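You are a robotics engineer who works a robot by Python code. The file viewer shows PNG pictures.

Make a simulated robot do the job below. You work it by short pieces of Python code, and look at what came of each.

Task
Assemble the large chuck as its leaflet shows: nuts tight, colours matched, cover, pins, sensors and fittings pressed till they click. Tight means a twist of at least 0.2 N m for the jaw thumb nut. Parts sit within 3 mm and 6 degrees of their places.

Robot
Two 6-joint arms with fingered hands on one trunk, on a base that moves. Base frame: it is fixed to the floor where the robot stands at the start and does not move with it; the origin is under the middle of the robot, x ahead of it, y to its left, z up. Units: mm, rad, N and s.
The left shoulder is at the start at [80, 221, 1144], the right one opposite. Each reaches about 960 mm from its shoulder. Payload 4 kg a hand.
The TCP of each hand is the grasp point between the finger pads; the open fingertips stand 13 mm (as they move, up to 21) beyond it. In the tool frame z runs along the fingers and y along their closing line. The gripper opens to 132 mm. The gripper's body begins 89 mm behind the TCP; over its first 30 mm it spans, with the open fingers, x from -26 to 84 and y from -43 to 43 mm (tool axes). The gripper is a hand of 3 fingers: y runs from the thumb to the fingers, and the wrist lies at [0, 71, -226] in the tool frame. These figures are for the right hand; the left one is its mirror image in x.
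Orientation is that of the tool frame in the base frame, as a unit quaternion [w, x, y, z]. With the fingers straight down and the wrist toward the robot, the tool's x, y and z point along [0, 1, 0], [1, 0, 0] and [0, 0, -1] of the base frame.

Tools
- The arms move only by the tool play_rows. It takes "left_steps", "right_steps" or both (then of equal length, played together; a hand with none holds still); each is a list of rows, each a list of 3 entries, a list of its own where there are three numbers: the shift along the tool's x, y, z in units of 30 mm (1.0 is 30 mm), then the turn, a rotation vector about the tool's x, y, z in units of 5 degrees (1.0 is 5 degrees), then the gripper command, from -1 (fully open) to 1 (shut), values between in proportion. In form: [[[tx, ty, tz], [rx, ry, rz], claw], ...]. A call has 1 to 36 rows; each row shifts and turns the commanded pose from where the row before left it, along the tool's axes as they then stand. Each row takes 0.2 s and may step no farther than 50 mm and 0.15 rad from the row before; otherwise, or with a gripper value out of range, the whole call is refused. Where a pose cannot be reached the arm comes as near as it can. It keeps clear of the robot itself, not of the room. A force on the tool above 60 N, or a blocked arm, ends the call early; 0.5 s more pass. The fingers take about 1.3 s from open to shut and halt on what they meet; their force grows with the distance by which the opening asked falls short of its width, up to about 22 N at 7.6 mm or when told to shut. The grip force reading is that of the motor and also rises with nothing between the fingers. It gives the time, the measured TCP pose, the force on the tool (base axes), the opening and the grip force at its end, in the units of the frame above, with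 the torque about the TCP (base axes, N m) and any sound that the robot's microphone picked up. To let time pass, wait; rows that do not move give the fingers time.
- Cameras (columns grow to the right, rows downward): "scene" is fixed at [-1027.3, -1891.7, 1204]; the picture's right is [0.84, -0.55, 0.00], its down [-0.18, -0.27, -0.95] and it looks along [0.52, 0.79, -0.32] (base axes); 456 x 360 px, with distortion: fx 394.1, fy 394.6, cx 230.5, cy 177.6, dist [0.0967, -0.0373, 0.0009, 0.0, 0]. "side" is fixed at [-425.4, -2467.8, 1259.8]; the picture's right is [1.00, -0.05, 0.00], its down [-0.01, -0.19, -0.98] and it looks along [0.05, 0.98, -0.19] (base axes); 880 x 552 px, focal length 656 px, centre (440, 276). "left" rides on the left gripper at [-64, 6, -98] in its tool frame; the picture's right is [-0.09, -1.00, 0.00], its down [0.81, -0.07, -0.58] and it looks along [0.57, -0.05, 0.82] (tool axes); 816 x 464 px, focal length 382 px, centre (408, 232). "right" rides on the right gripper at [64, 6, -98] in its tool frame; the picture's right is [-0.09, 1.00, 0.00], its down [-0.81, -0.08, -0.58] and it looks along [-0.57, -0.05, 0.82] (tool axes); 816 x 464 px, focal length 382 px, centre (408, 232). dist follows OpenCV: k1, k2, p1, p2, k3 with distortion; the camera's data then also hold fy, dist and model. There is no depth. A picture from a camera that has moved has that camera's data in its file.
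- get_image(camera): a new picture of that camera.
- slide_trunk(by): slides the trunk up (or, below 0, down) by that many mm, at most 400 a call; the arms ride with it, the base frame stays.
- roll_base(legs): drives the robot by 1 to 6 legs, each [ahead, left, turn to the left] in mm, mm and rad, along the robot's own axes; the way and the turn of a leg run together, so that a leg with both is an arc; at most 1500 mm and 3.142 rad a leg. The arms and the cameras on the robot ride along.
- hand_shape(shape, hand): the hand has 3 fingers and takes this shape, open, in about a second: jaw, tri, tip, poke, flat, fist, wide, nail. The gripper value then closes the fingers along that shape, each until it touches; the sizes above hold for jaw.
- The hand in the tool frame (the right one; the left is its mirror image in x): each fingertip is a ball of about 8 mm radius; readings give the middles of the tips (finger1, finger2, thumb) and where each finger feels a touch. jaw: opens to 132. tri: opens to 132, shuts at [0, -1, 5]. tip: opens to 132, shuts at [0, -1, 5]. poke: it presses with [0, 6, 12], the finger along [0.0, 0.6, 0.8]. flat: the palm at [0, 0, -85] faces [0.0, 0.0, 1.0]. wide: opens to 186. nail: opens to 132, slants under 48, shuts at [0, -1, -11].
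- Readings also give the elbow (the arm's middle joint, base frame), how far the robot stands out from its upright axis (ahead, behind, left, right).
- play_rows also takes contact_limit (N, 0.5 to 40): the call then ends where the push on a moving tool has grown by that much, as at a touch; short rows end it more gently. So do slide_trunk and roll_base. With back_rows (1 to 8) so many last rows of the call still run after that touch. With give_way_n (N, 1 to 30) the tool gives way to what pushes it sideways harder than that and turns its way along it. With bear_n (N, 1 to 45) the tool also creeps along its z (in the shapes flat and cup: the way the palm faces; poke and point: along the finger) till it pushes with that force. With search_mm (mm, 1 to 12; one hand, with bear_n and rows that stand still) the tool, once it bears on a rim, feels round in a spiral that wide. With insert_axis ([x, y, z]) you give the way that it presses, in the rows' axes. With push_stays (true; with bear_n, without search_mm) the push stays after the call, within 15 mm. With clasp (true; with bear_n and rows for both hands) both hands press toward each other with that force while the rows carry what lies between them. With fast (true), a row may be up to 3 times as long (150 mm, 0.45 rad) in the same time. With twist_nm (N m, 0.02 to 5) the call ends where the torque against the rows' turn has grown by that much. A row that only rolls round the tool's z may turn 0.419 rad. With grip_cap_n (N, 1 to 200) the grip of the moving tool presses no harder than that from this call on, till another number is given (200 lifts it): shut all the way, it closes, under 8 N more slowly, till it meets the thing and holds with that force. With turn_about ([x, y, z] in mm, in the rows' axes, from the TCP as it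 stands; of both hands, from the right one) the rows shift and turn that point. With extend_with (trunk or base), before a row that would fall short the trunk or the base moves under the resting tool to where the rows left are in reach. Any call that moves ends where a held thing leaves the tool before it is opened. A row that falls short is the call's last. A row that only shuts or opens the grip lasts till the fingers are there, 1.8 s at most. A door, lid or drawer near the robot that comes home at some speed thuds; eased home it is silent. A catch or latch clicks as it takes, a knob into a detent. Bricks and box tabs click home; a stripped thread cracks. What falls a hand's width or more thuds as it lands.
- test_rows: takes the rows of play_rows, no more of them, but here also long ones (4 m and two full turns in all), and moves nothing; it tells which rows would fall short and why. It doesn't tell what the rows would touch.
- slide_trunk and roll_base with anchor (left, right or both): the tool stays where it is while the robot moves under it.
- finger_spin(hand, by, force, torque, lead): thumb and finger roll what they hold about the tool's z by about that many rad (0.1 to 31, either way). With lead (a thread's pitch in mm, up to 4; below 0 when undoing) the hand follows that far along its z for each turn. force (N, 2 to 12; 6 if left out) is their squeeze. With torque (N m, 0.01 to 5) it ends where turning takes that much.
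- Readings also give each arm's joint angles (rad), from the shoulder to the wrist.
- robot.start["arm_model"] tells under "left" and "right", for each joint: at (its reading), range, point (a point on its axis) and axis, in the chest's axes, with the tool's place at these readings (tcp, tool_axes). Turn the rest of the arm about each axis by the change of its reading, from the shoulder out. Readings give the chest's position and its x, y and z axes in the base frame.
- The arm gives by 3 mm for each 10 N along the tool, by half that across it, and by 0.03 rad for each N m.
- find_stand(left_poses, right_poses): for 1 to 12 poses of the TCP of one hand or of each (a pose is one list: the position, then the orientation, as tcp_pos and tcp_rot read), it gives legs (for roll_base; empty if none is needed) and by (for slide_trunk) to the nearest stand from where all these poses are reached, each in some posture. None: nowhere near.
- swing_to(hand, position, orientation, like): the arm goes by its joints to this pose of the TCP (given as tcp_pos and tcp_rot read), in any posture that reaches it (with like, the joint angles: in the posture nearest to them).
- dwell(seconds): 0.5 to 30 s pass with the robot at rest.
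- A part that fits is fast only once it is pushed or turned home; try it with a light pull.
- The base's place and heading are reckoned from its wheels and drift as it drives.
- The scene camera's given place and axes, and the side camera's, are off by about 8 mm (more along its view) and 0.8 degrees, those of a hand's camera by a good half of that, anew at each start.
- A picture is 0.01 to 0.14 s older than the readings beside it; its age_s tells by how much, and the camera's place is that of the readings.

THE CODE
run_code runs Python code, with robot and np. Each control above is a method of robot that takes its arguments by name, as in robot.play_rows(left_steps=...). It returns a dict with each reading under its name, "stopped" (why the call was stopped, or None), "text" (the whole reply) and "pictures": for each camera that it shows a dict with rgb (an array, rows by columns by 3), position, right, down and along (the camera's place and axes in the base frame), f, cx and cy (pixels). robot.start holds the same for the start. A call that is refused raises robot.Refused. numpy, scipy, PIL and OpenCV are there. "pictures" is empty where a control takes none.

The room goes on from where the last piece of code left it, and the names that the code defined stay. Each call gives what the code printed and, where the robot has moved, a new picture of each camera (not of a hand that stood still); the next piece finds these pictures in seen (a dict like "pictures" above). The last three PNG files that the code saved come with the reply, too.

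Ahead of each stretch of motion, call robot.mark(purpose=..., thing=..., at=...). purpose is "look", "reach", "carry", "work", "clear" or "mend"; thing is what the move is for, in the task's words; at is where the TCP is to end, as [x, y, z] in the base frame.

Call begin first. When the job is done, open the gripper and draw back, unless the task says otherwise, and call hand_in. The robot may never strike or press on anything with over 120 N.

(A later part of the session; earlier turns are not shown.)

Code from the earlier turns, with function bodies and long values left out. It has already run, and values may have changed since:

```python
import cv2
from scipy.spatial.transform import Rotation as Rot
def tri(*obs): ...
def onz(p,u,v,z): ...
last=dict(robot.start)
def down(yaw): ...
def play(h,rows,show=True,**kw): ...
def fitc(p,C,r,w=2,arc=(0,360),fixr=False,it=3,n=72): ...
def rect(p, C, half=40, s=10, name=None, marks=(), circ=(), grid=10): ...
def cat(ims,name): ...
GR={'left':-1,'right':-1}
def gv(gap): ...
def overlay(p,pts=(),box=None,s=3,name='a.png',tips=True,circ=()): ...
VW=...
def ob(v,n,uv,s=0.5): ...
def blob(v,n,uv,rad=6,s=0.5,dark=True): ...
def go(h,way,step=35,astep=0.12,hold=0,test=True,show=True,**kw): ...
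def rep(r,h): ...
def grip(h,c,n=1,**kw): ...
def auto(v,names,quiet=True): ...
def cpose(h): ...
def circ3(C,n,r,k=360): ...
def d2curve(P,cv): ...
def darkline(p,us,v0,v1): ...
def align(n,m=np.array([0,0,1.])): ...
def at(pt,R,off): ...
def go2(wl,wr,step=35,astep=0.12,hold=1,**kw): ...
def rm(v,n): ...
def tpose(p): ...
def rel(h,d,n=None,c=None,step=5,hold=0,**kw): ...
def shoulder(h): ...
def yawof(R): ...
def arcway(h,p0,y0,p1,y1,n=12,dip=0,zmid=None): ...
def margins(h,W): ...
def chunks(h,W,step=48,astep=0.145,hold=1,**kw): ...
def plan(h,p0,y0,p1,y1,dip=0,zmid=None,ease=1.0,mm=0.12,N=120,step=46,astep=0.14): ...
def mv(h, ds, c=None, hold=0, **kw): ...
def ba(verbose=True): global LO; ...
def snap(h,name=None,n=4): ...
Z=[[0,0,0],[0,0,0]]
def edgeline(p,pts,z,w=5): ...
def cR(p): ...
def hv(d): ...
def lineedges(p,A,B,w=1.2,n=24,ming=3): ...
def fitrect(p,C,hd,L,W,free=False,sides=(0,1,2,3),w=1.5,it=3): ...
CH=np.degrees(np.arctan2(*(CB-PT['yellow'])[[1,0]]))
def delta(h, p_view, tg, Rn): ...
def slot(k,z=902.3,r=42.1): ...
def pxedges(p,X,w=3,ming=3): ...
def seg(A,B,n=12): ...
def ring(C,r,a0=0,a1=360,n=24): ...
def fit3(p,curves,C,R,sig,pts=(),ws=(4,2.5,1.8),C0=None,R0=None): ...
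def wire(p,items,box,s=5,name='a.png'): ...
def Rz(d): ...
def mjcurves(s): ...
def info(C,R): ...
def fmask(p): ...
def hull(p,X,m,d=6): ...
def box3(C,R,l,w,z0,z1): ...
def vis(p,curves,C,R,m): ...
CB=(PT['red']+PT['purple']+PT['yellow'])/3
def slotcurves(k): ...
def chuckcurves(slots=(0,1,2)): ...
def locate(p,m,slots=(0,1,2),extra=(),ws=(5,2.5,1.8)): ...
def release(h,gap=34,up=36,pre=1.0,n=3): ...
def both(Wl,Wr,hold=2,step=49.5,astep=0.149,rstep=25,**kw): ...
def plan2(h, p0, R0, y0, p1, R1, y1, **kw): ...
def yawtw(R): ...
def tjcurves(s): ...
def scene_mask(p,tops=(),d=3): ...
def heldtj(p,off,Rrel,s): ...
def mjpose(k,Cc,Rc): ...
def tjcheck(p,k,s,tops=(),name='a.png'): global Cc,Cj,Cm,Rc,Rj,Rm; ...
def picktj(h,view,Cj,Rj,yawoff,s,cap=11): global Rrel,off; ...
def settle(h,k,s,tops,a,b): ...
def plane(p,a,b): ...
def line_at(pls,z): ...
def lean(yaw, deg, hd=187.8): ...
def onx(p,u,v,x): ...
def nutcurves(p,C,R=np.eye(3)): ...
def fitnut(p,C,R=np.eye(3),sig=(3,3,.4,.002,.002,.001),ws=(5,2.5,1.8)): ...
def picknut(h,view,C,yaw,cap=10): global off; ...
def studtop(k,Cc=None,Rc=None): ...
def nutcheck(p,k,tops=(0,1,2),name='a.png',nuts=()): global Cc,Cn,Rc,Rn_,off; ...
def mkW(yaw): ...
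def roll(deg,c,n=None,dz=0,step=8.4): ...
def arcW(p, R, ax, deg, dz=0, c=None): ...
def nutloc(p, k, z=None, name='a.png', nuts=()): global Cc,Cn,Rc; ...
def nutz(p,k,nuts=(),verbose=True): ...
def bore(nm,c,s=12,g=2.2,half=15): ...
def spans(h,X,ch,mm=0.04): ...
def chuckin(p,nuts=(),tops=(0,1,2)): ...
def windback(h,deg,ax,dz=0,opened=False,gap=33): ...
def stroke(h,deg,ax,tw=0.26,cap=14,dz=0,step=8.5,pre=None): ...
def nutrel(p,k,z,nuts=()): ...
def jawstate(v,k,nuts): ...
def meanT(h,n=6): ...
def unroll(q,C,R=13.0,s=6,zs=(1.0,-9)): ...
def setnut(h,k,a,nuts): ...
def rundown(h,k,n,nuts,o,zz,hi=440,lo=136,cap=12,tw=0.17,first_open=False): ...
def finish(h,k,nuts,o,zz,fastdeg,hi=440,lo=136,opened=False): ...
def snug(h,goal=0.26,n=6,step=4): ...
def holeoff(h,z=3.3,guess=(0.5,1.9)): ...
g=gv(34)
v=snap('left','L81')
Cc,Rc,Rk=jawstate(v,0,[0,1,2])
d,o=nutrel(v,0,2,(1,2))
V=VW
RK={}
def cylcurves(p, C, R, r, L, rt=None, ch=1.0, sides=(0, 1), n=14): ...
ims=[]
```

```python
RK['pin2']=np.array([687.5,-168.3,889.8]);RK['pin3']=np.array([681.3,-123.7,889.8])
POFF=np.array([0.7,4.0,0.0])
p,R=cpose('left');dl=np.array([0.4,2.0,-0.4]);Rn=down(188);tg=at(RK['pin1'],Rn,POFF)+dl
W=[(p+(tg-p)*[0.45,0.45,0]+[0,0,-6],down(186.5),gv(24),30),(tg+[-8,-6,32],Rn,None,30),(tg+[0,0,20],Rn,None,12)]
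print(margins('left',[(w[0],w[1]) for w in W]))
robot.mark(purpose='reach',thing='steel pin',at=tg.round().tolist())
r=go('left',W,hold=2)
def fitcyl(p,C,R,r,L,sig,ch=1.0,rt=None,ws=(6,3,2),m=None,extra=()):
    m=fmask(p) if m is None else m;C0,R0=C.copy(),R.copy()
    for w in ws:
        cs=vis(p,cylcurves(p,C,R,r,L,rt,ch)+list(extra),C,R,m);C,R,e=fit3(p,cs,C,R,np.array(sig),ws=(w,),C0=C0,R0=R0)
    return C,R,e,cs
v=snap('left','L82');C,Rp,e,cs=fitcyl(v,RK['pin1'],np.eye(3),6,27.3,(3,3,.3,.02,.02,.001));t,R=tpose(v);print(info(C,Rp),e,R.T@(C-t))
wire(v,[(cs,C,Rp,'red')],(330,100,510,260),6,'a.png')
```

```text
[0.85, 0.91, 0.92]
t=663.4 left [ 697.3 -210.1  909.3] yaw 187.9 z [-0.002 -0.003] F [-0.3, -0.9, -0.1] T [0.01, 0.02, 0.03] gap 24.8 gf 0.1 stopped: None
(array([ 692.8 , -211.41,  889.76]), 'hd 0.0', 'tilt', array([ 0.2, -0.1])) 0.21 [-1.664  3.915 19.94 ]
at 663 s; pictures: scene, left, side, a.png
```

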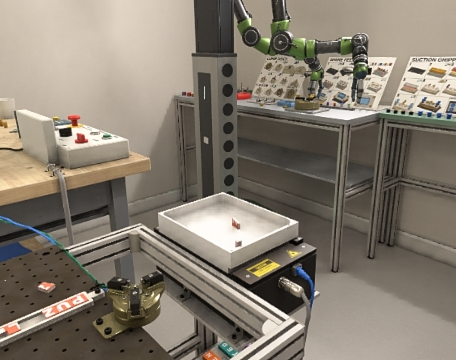

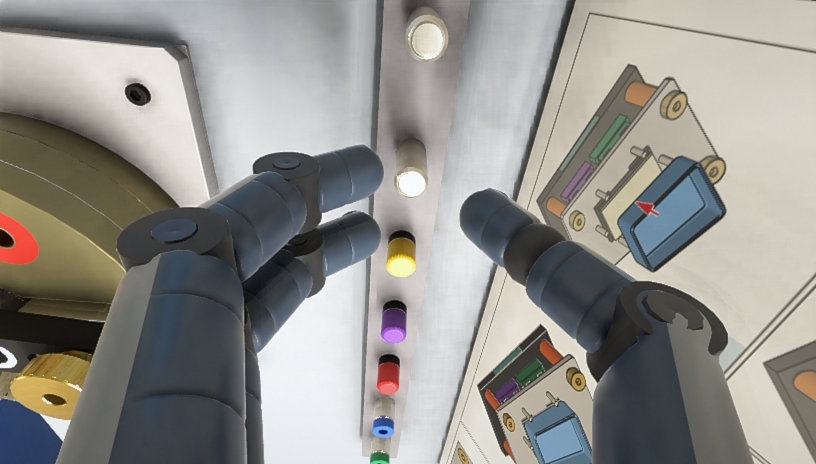

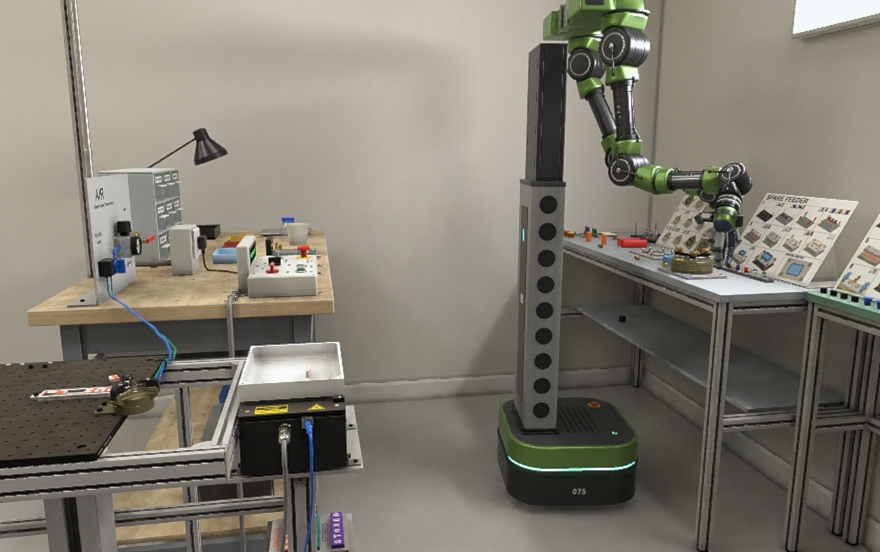

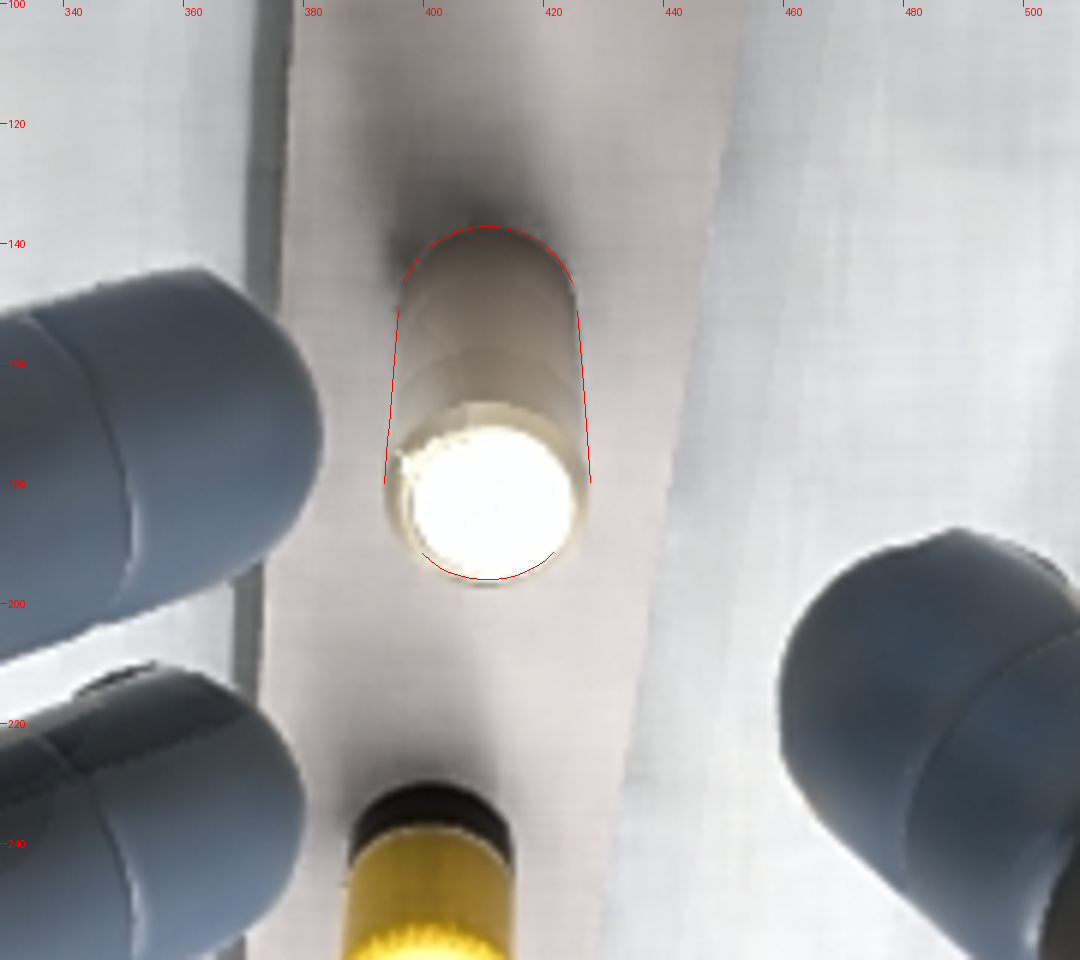

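```python
o=R.T@(C-t);e_=o-POFF
g=gv(16);rows=[[[e_[0]/2/30,e_[1]/2/30,7/30],[0,0,0],g]]*2+[[[0,0,(e_[2]-14)/2/30],[0,0,0],g]]*2+[Z+[g]]
r=play('left',rows);GR['left']=g
v=snap('left','L83');C,Rp,e,cs=fitcyl(v,C,np.eye(3),6,27.3,(3,3,.3,.02,.02,.001));t,R=tpose(v);print(info(C,Rp),e,R.T@(C-t),last['left_fingertips'])
wire(v,[(cs,C,Rp,'red')],(330,120,510,280),6,'a.png')
```

```text
t=664.7 left [ 697.2 -209.1  890.4] yaw 187.9 z [-0.001 -0.002] F [-0.3, 0.7, -0.4] T [0.03, 0.01, 0.0] gap 14.6 gf 0.0 stopped: None
(array([ 692.4 , -213.02,  889.78]), 'hd 0.1', 'tilt', array([ 1.8, -5.5])) 0.27 [0.891 4.613 1.018] [[-10.9, 16.1, 4.2], [12.2, 16.4, 5.0], [0.2, -15.6, 3.9]]
at 665 s; pictures: scene, left, side, a.png
```

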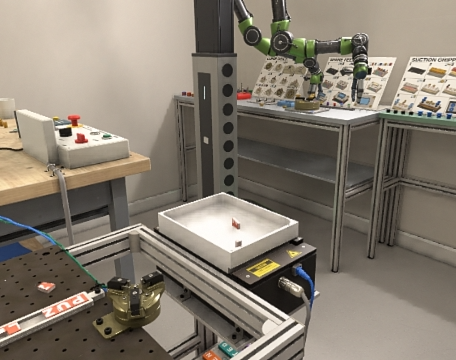

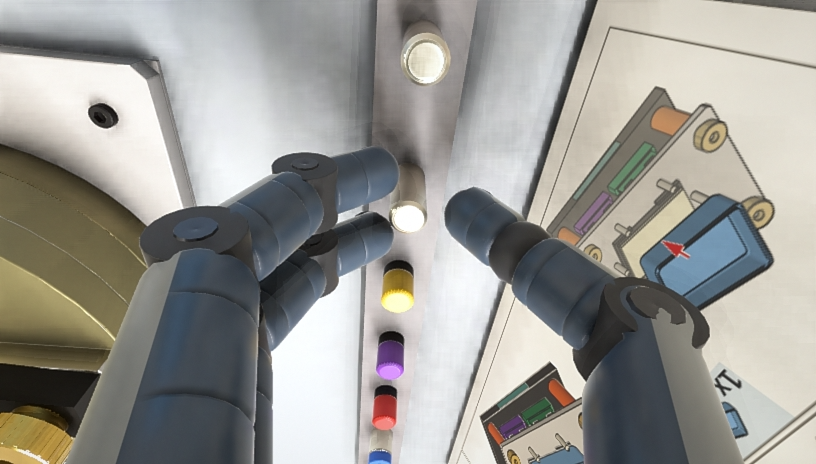

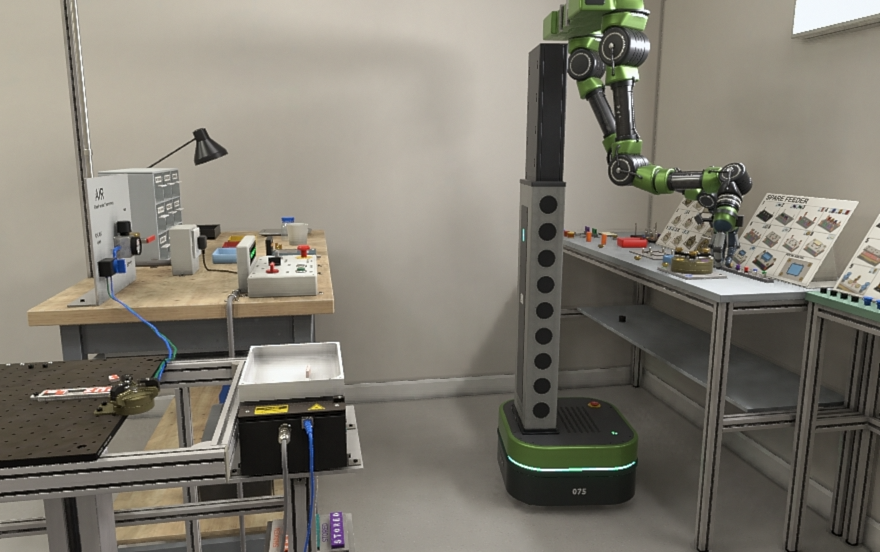

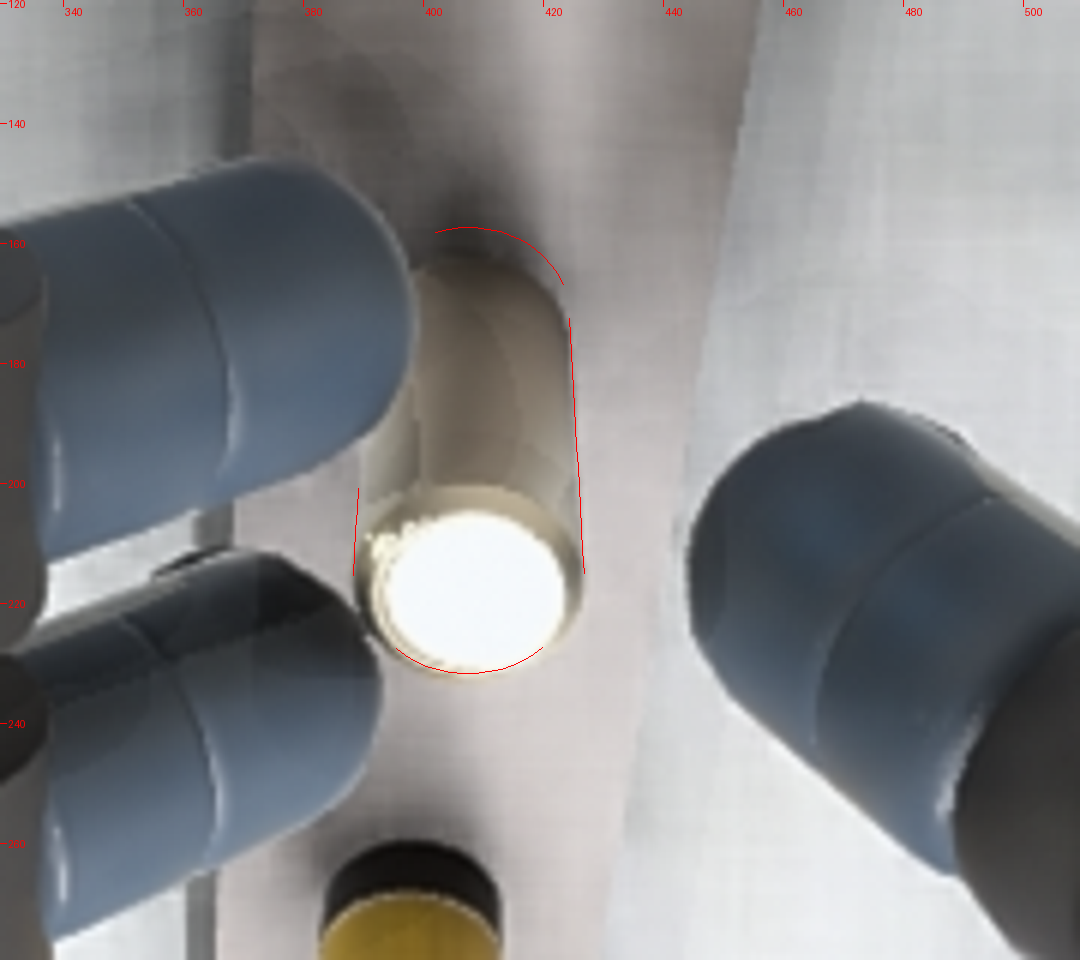

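```python
robot.mark(purpose='reach',thing='steel pin (grip)',at=[697,-209,889.5])
g=gv(0.7);r=play('left',[[[0,0.3/30,1.0/30],[0,0,0],gv(10)],Z+[g],Z+[g]],grip_cap_n=6);GR['left']=g;print(last['left_fingertips'])
v=snap('left','L84');C,Rp,e,cs=fitcyl(v,C,np.eye(3),6,27.3,(3,3,.3,.02,.02,.001),ws=(3,2,2));t,R=tpose(v);print(info(C,Rp),e,R.T@(C-t))
wire(v,[(cs,C,Rp,'red')],(330,120,510,280),6,'a.png')
```

```text
t=666.2 left [ 696.3 -208.7  888.7] yaw 188.0 z [-0.002 -0.003] F [-0.7, -0.2, 0.5] T [-0.01, -0.02, -0.03] gap 1.7 gf 4.6 stopped: None
   | left_touch: [[-5.4, 5.8, 5.2], [4.9, 5.6, 4.6], [-0.1, -1.9, 4.1]]
[[-11.6, 7.3, 4.9], [12.2, 9.4, 5.8], [0.0, -8.7, 4.2]]
Traceback (most recent call last):
  File "code180", line 3, in <module>
    v=snap('left','L84');C,Rp,e,cs=fitcyl(v,C,np.eye(3),6,27.3,(3,3,.3,.02,.02,.001),ws=(3,2,2));t,R=tpose(v);print(info(C,Rp),e,R.T@(C-t))
                                   ~~~~~~^^^^^^^^^^^^^^^^^^^^^^^^^^^^^^^^^^^^^^^^^^^^^^^^^^^^^^^
  File "code178", line 11, in fitcyl
    cs=vis(p,cylcurves(p,C,R,r,L,rt,ch)+list(extra),C,R,m);C,R,e=fit3(p,cs,C,R,np.array(sig),ws=(w,),C0=C0,R0=R0)
                                                                 ~~~~^^^^^^^^^^^^^^^^^^^^^^^^^^^^^^^^^^^^^^^^^^^^
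  File "code68", line 13, in fit3
    P=np.vstack([c[e[2]] for c,e in zip(curves,E)]);U=np.vstack([e[0][e[2]] for e in E]);N=np.vstack([e[1][e[2]] for e in E])
ValueError: need at least one array to concatenate
at 666 s; pictures: scene, left, side
```

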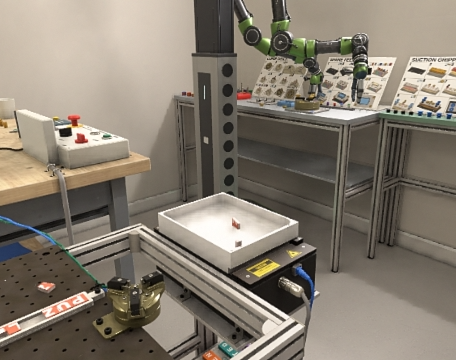

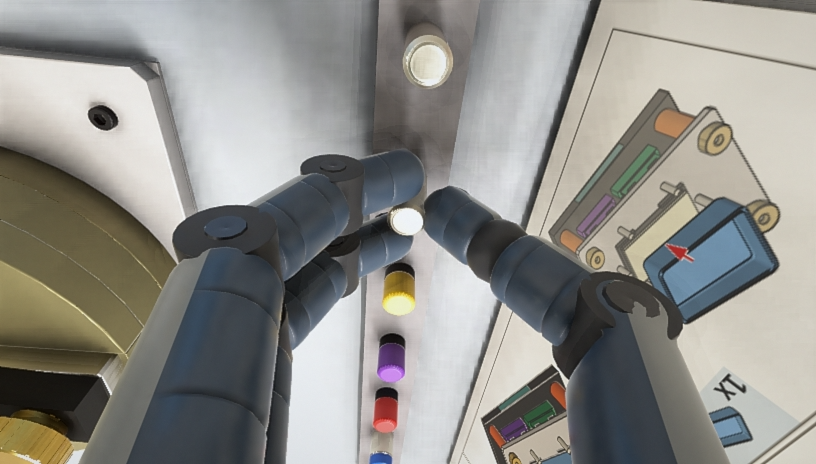

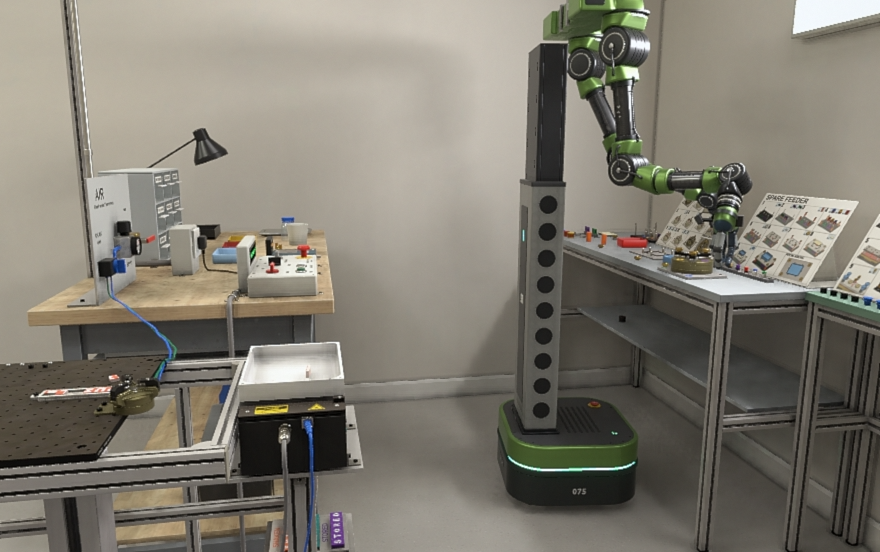

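```python
v=VW['L84'];t,R=tpose(v);C=onz(v,406,221.5,889.8);print(R.T@(C-t))
wire(v,[(cylcurves(v,C,np.eye(3),6,27.3)+[ring([0,0,0],4.3),ring([0,0,-1.3],6),ring([0,0,-37],4.3)],C,np.eye(3),'red')],(360,140,460,250),10,'a.png')
overlay(v,box=(360,140,460,250),s=10,name='b.png',tips=False)
```

```text
[ 0.563  5.123 -0.692]
at 666 s; pictures: a.png, b.png
```

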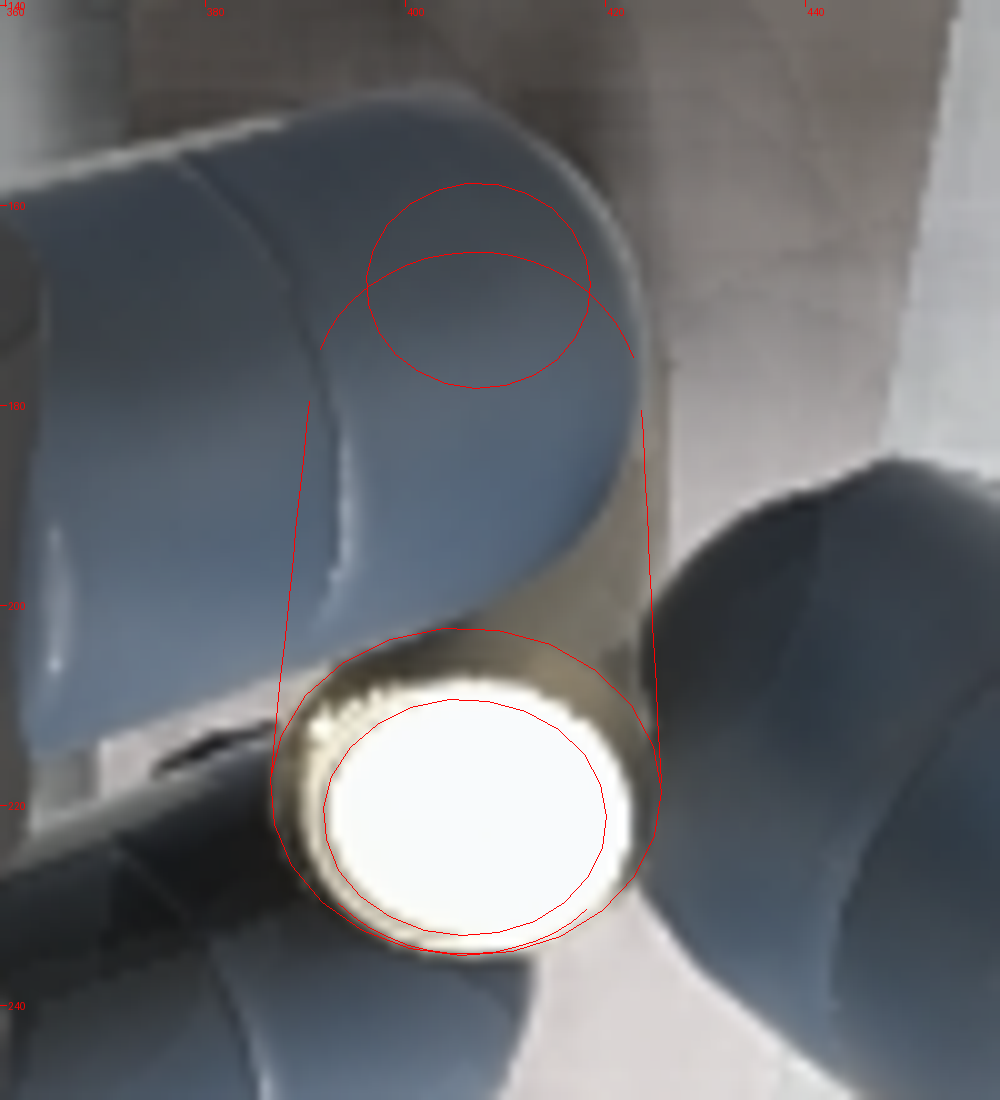

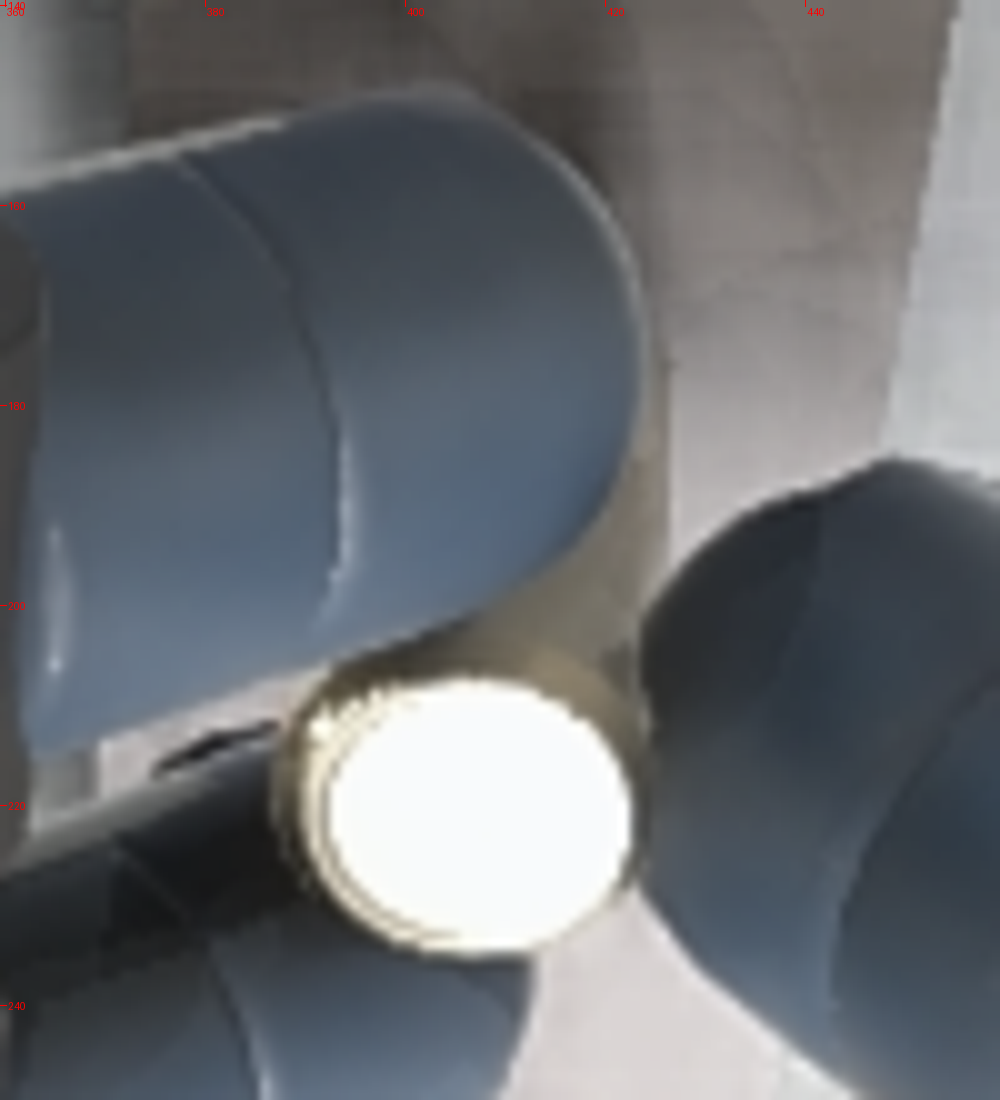

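```python
robot.mark(purpose='carry',thing='steel pin',at=[696,-209,915])
r=rel('left',[0,0,-26],step=4.4,hold=1,contact_limit=6)
v=snap('left','L85');print(last['left_fingertips'])
cat([overlay(VW[n],box=(370,140,450,250),s=8,name=None,tips=False) for n in ('L84','L85')],'a.png')
```

```text
t=667.9 left [ 697.9 -207.6  914.8] yaw 187.9 z [ 0.001 -0.003] F [0.5, 0.0, 0.0] T [0.02, 0.0, -0.01] gap 0.3 gf 5.5 stopped: None
   | left_touch: [[-5.1, 6.5, 5.1], [5.7, 5.3, 5.0], [0.2, -2.5, 3.5]]
[[-12.1, 6.7, 4.7], [12.2, 9.4, 5.8], [-0.2, -8.4, 3.9]]
at 668 s; pictures: scene, left, side, a.png
```

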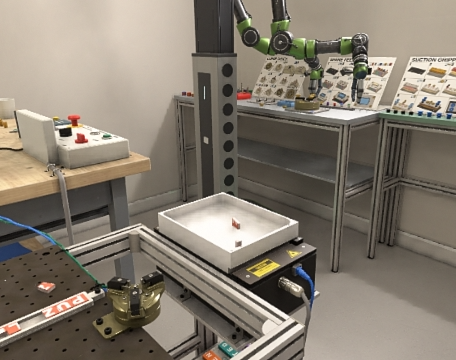

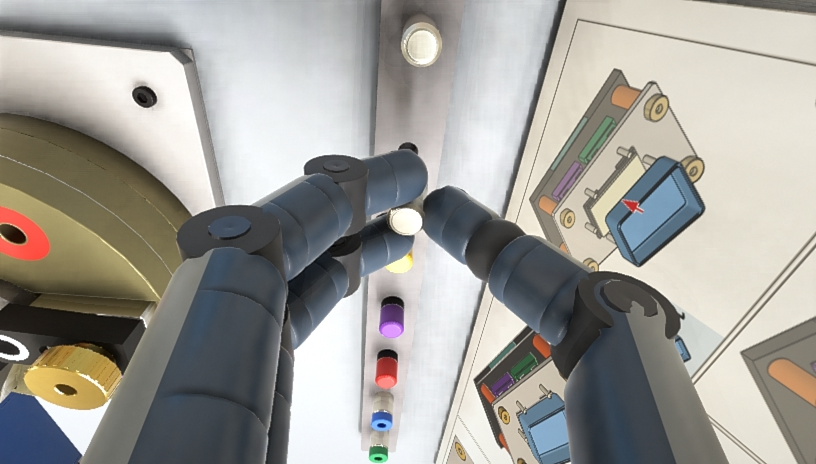

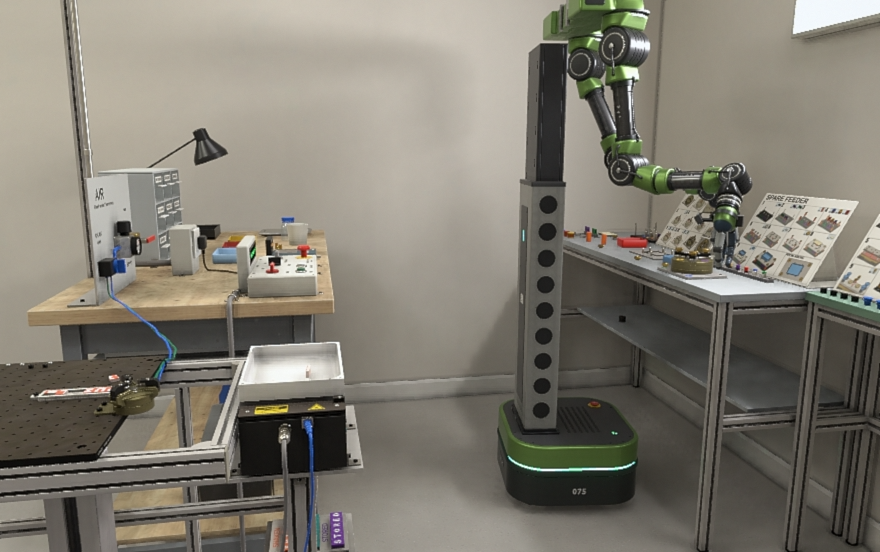

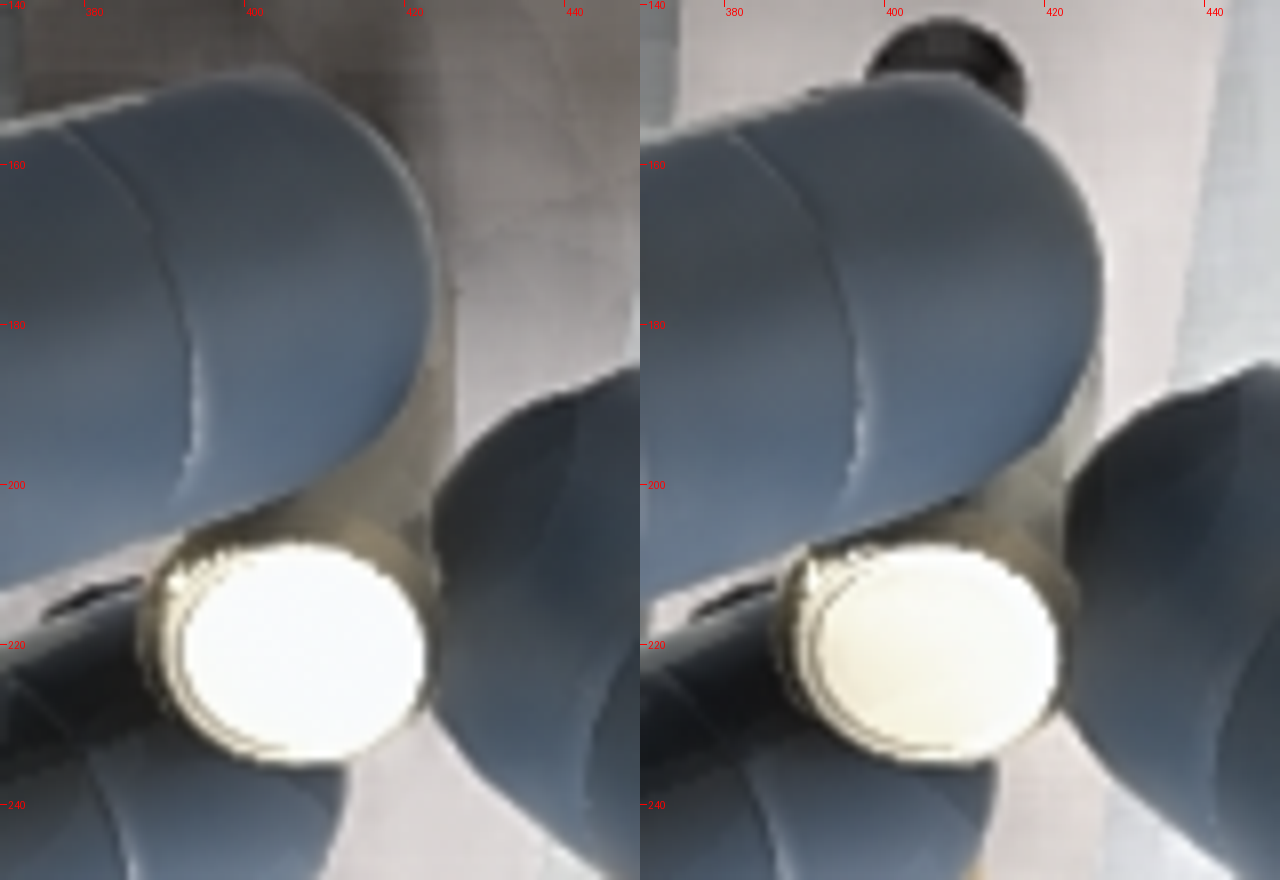

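```python
def topfit(v,C,r=5.0):
    # far arc of the top's outline and the two sides of the chamfer
    d=v['position']-C;A=np.degrees(np.arctan2(d[1],d[0]))
    return fitc(v,C,r,w=0.7,arc=(A+180-60,A+180+60),fixr=True)
for nm,uv,zt in (('L82',(410.6,183),889.8),('L83',(407.7,218),889.8),('L84',(406,221.3),889.8),('L85',(405.1,221.3),None)):
    v=VW[nm];t,R=tpose(v)
    C=onz(v,*uv,zt if zt else t[2]+0.7);f=topfit(v,C)
    P2=fitc(v,RK['pin2']+[-0.5,0.5,0],6,w=1.5,fixr=True)
    Y=fitc(v,RK['yellow'],5.6,w=2,arc=(200,350),fixr=True)
    print(nm,'top',C.round(2),f['C'].round(2),'pin2',P2['C'].round(2),P2['n'],'top-pin2',(C-P2['C']).round(2),(f['C']-P2['C']).round(2),'tool',(R.T@(C-t)).round(2))
v=VW['L85'];f=fitc(v,np.array([692.8,-212,862.3]),4.5,w=1.5,arc=(20,170));print('hole',f['C'],f['r'],f['n'])
ims=[]
for nm in ('L82','L83','L84','L85'):
    v=VW[nm];t,R=tpose(v);uv={'L82':(410.6,183),'L83':(407.7,218),'L84':(406,221.3),'L85':(405.1,221.3)}[nm];C=onz(v,*uv,889.8 if nm!='L85' else t[2]+0.7)
    ims.append(rect(v,C,half=8,s=22,circ=[(C,4.3),(C,5)],grid=0))
cat(ims,'a.png')
```

```text
L82 top [ 692.7 -211.2  889.8] [ 692.83 -211.41  889.8 ] pin2 [ 686.48 -166.65  889.8 ] 58 top-pin2 [  6.22 -44.55   0.  ] [  6.35 -44.76   0.  ] tool [-1.89  3.99 19.9 ]
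L83 top [ 692.3  -212.47  889.8 ] [ 692.35 -212.73  889.8 ] pin2 [ 686.02 -167.67  889.8 ] 53 top-pin2 [  6.28 -44.8    0.  ] [  6.33 -45.05   0.  ] tool [0.34 4.64 0.99]
L84 top [ 690.97 -212.26  889.8 ] [ 691.08 -212.33  889.8 ] pin2 [ 687.07 -166.4   889.8 ] 35 top-pin2 [  3.91 -45.86   0.  ] [  4.01 -45.93   0.  ] tool [ 0.49  5.13 -0.69]
L85 top [ 692.24 -211.19  915.88] [ 692.44 -211.21  915.88] pin2 [ 686.45 -166.76  889.8 ] 69 top-pin2 [  5.78 -44.43  26.08] [  5.98 -44.45  26.08] tool [ 0.51  5.4  -0.7 ]
hole [ 692.667 -211.552  862.3  ] 4.236303319100348 72
at 668 s; pictures: a.png
```

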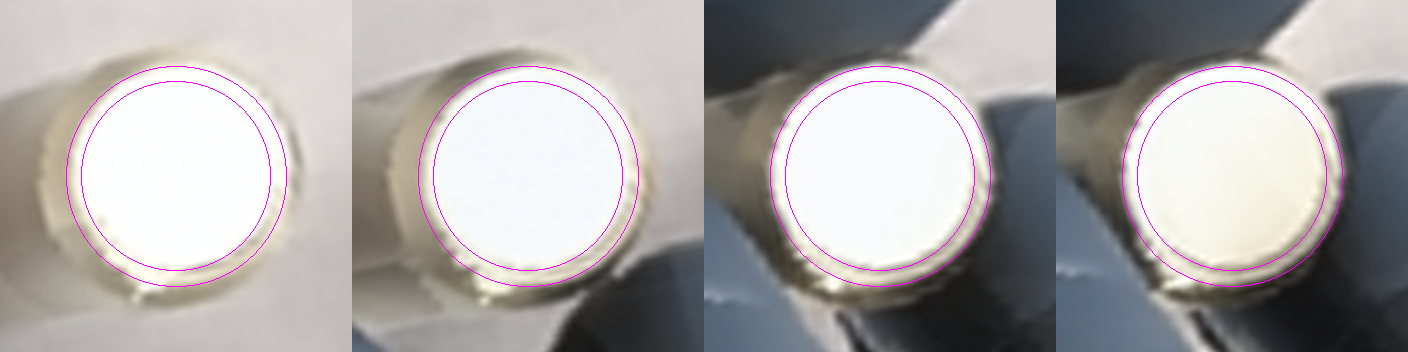

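```python
def patch(v,C,half=9,s=8): return np.array(rect(v,np.array(C,float),half=half,s=s,grid=0)).astype(np.float32)
def shift(v0,v1,C,half=9,s=8,C1=None,srch=3):
    a=patch(v0,C,half,s);b=patch(v1,C if C1 is None else C1,half+srch,s);m=cv2.matchTemplate(b,a,cv2.TM_CCOEFF_NORMED);i,j=np.unravel_index(m.argmax(),m.shape)
    return np.array([-(i/s-srch),-(j/s-srch)]),round(float(m.max()),2)
for a,b in (('L83','L84'),('L83','L85')):
    print(a,b,[shift(VW[a],VW[b],C,h) for C,h in (([686,-167.7,889.8],7),(RK['yellow'],6),(RK['purple']*[1,1,0]+[0,0,879],6),(RK['red'],6))])
print('top',shift(VW['L83'],VW['L84'],[692.3,-212.5,889.8],5.5))
```

```text
L83 L84 [(array([-0.375,  0.375]), 0.96), (array([-0.375,  0.75 ]), 0.99), (array([-0.25 ,  0.875]), 0.99), (array([-0.25 ,  0.875]), 0.99)]
L83 L85 [(array([0.5  , 0.875]), 0.93), (array([ 2.   , -0.625]), 0.71), (array([0.25 , 1.625]), 0.99), (array([0.125, 1.75 ]), 0.99)]
top (array([-1.25,  0.5 ]), 0.92)
at 668 s; pictures: none, as the robot has not moved
```

```python
def Rx(d): return Rot.from_rotvec([np.radians(d),0,0]).as_matrix()
def Ry(d): return Rot.from_rotvec([0,np.radians(d),0]).as_matrix()
TOP=np.array([0.5,5.4,-0.7]);TILT=Rx(4.0);LP=38
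def hole0(k): return CB+Rz(CH+120*k)@[19.7,2.1,20]
Rn=down(195)@TILT.T;tg=hole0(0)+[0,0,LP+20]-Rn@TOP+dl;print(tg)
p,R=cpose('left')
W=[(p+[-4,-2,35],R,None,18),(p+(tg-p)*[0.45,0.45,0]+[0,0,68],down(191)@Rx(2).T,None,30),(tg+[8,5,4],Rn,None,28),(tg,Rn,None,8)]
print(margins('left',[(w[0],w[1]) for w in W]),[w[0].round() for w in W])
robot.mark(purpose='carry',thing='steel pin',at=tg.round().tolist())
r=go('left',W,hold=2)
v=snap('left','L86');print(last['left_fingertips']);overlay(v,pts=[hole0(0)],box=(340,110,480,250),s=7,name='a.png',tips=False)
```

```text
[ 566.716 -292.446  978.825]
[0.83, 0.73, 0.59, 0.59] [array([ 694., -210.,  950.]), array([ 639., -246.,  983.]), array([ 575., -287.,  983.]), array([ 567., -292.,  979.])]
t=670.4 left [ 567.  -293.9  979.6] yaw 195.1 z [-0.07  -0.014] F [0.0, 0.1, -0.3] T [-0.01, 0.01, 0.01] gap 0.2 gf 6.1 stopped: None
   | left_touch: [[-5.2, 4.7, 5.5], [6.1, 4.7, 5.1], [-0.1, -0.9, 4.6]]
[[-12.1, 6.7, 4.7], [12.2, 9.4, 5.8], [-0.2, -8.4, 3.9]]
at 670 s; pictures: scene, left, side, a.png
```

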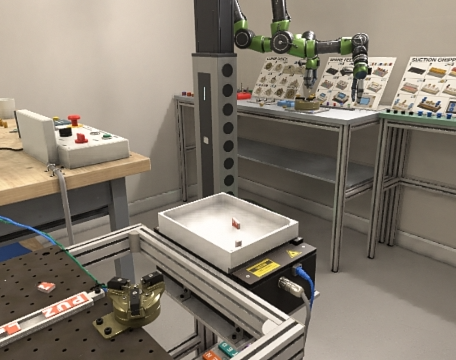

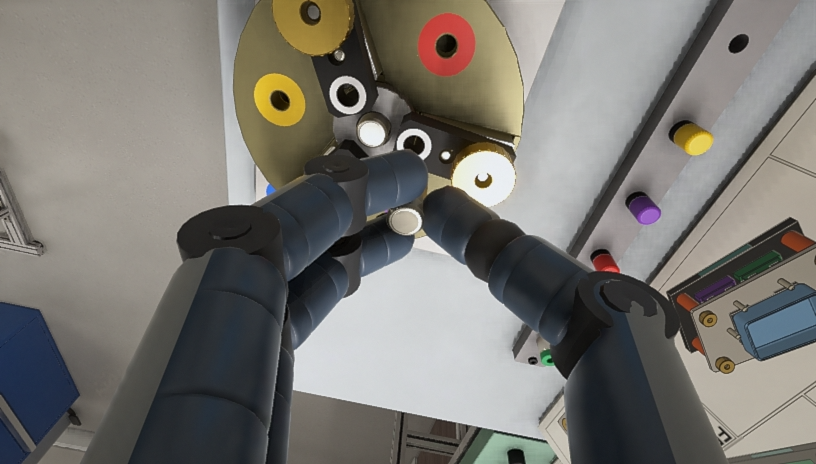

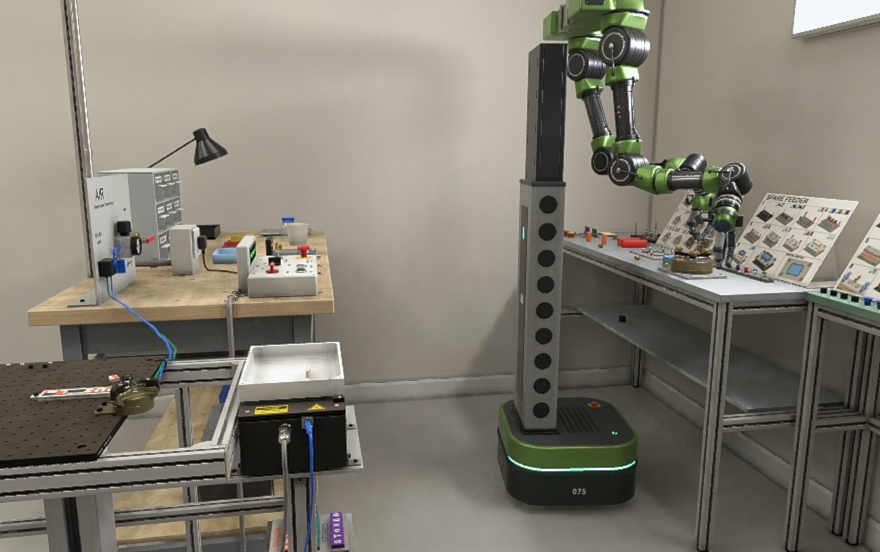

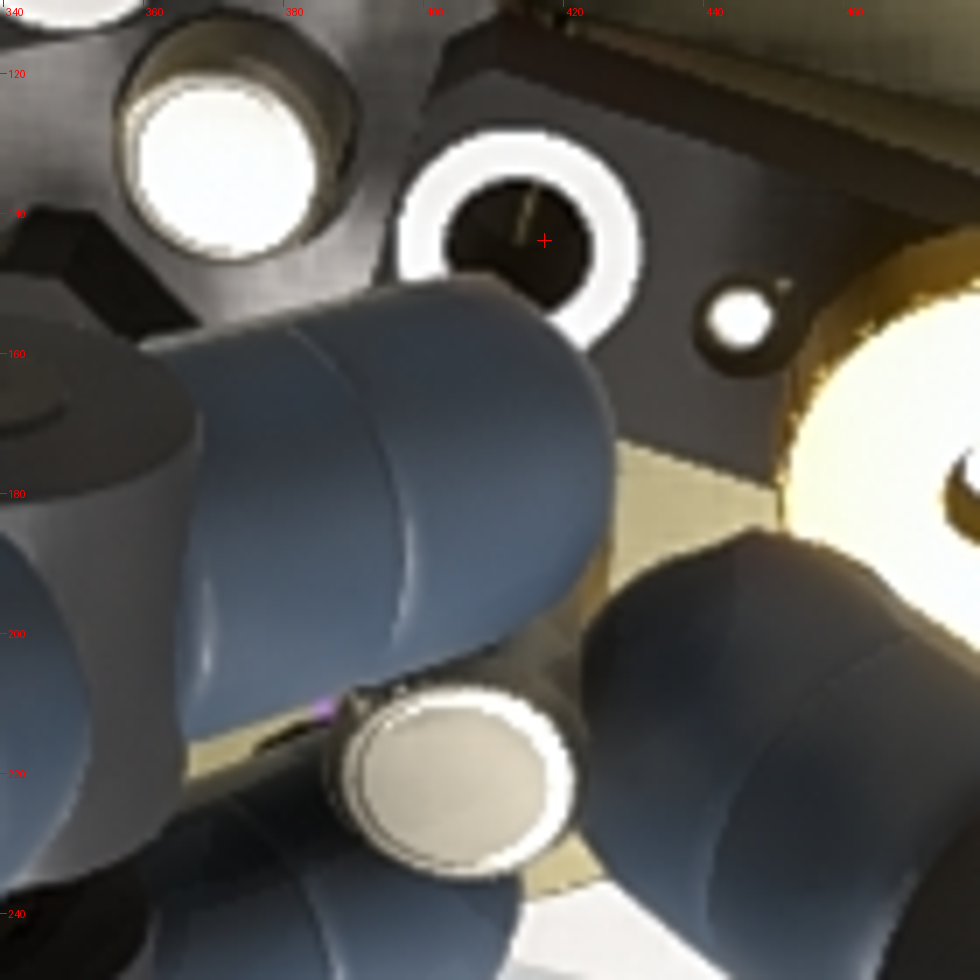

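```python
FL=np.diag([1,-1,-1.])
def heldpin(v,TOP,TILT,r=6.0,rt=5.07,zs=(-15.5,-21),sigt=0.06):
    t,R=tpose(v);C=t+R@TOP;Rp=R@TILT@FL
    d=Rp.T@(v['position']-C);a=np.arctan2(d[1],d[0]);b=np.arccos(r/np.hypot(d[0],d[1]))
    es=[r*np.array([np.cos(a+s*b),np.sin(a+s*b),0]) for s in (1,-1)];e=min(es,key=lambda e:(R.T@Rp@e)[1])
    cs=[ring([0,0,0],rt,n=48),seg(e+[0,0,zs[0]],e+[0,0,zs[1]],10)]
    C2,R2,err=fit3(v,cs,C,Rp,np.array([2,2,.3,sigt,sigt,.001]),ws=(2,1.5))
    ax=R.T@R2@[0,0,-1];print('top',(R.T@(C2-t)).round(2),'axis deg',np.degrees(ax[:2]).round(1),err);return C2,R2,cs
def holefit(v,k,H0=None):
    H0=hole0(k) if H0 is None else H0;cs=vis(v,[ring([0,0,0],7.54,n=48),ring([0,0,0],4.56,n=36)],H0,np.eye(3),fmask(v))
    H,_,e=fit3(v,cs,H0,np.eye(3),np.array([3,3,.1,.001,.001,.001]),ws=(5,2.5,1.8));return H,e,cs
C,Rp,cs=heldpin(v,TOP,TILT);Cc,Rc=chuckin(v,[0,1,2]);print(Cc-CB)
H,e,hs=holefit(v,0,hole0(0)+Cc-CB);print('hole',H,e,(Rc.T@(H-Cc)).round(2));HF=Rc.T@(H-Cc)
tip=C+Rp@[0,0,-LP];print('tip->hole',H-tip,'pin tilt',np.degrees(Rp[:2,2]))
wire(v,[(cs+[ring([0,0,-LP],4.2)],C,Rp,'red'),(hs,H,np.eye(3),'cyan')],(370,120,450,245),8,'a.png')
```

```text
top [ 0.6   5.43 -0.68] axis deg [-2.  -3.5] 0.13
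[-0.732 -1.224 -0.236]
hole [ 560.016 -297.614  922.064] 0.1 [19.16  2.07 20.  ]
tip->hole [ -0.824  -0.719 -21.009] pin tilt [ 1.132 -1.998]
at 670 s; pictures: a.png
```

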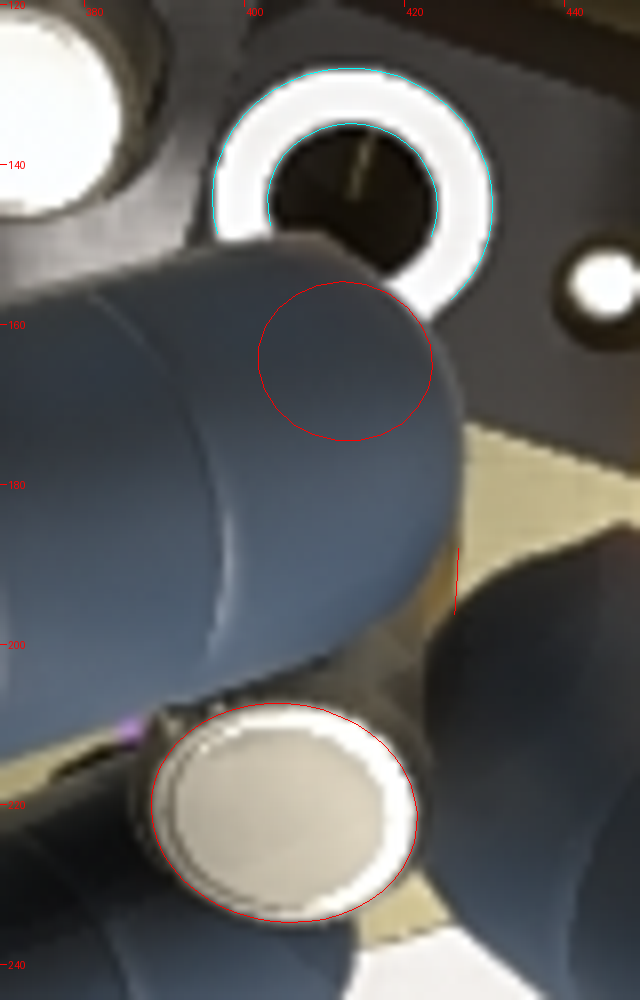

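```python
def settilt(ax,ay):
    a=np.array([np.sin(np.radians(ax)),np.sin(np.radians(ay)),0]);a[2]=np.sqrt(1-a@a);k=np.cross([0,0,1],a);return Rot.from_rotvec(k).as_matrix()
def aim(h,v,H,TOP,TILT,LP,above):
    t,R=tpose(v);a=R@TILT@[0,0,1];dR=Rot.from_rotvec(np.cross(a,[0,0,-1.])).as_matrix();Rn=dR@R;tg=H+[0,0,LP+above]-Rn@TOP
    p,Rc_=cpose(h);return tg+(p-t),dR@Rc_
def tiperr(v,H,TOP,TILT,LP):
    t,R=tpose(v);tip=t+R@(TOP+TILT@[0,0,LP]);e=H-tip;print('tip->hole',e.round(2),'lean',np.degrees((R@TILT)[:2,2]).round(1));return e
TOP=np.array([0.6,5.43,-0.7]);TILT=settilt(-1.2,-3.6)
tg,Rn=aim('left',v,H,TOP,TILT,LP,4)
robot.mark(purpose='carry',thing='steel pin',at=tg.round().tolist())
r=go('left',[(tg+[0,0,5],Rn,None,7),(tg,Rn,None,3)],hold=1)
v=snap('left','L87');Cc,Rc=chuckin(v,[0,1,2]);H=Cc+Rc@HF;C,Rp,cs=heldpin(v,TOP,TILT);e=tiperr(v,H,TOP,TILT,LP)
wire(v,[(cs+[ring([0,0,-LP],4.2)],C,Rp,'red'),([ring([0,0,0],7.54),ring([0,0,0],4.56)],H,np.eye(3),'cyan')],(370,120,450,245),8,'a.png')
```

```text
t=671.8 left [ 565.1 -292.6  962.7] yaw 195.0 z [-0.06  -0.039] F [0.6, -0.9, -0.4] T [-0.02, 0.03, -0.05] gap 0.2 gf 6.4 stopped: None
   | left_touch: [[-4.8, 4.5, 4.7], [5.9, 6.5, 4.5], [-0.4, -1.0, 3.9]]
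top [ 0.6   5.45 -0.69] axis deg [-2.1 -3.2] 0.11
tip->hole [ 0.25 -0.08 -3.93] lean [-0.3 -0.1]
at 672 s; pictures: scene, left, side, a.png
```

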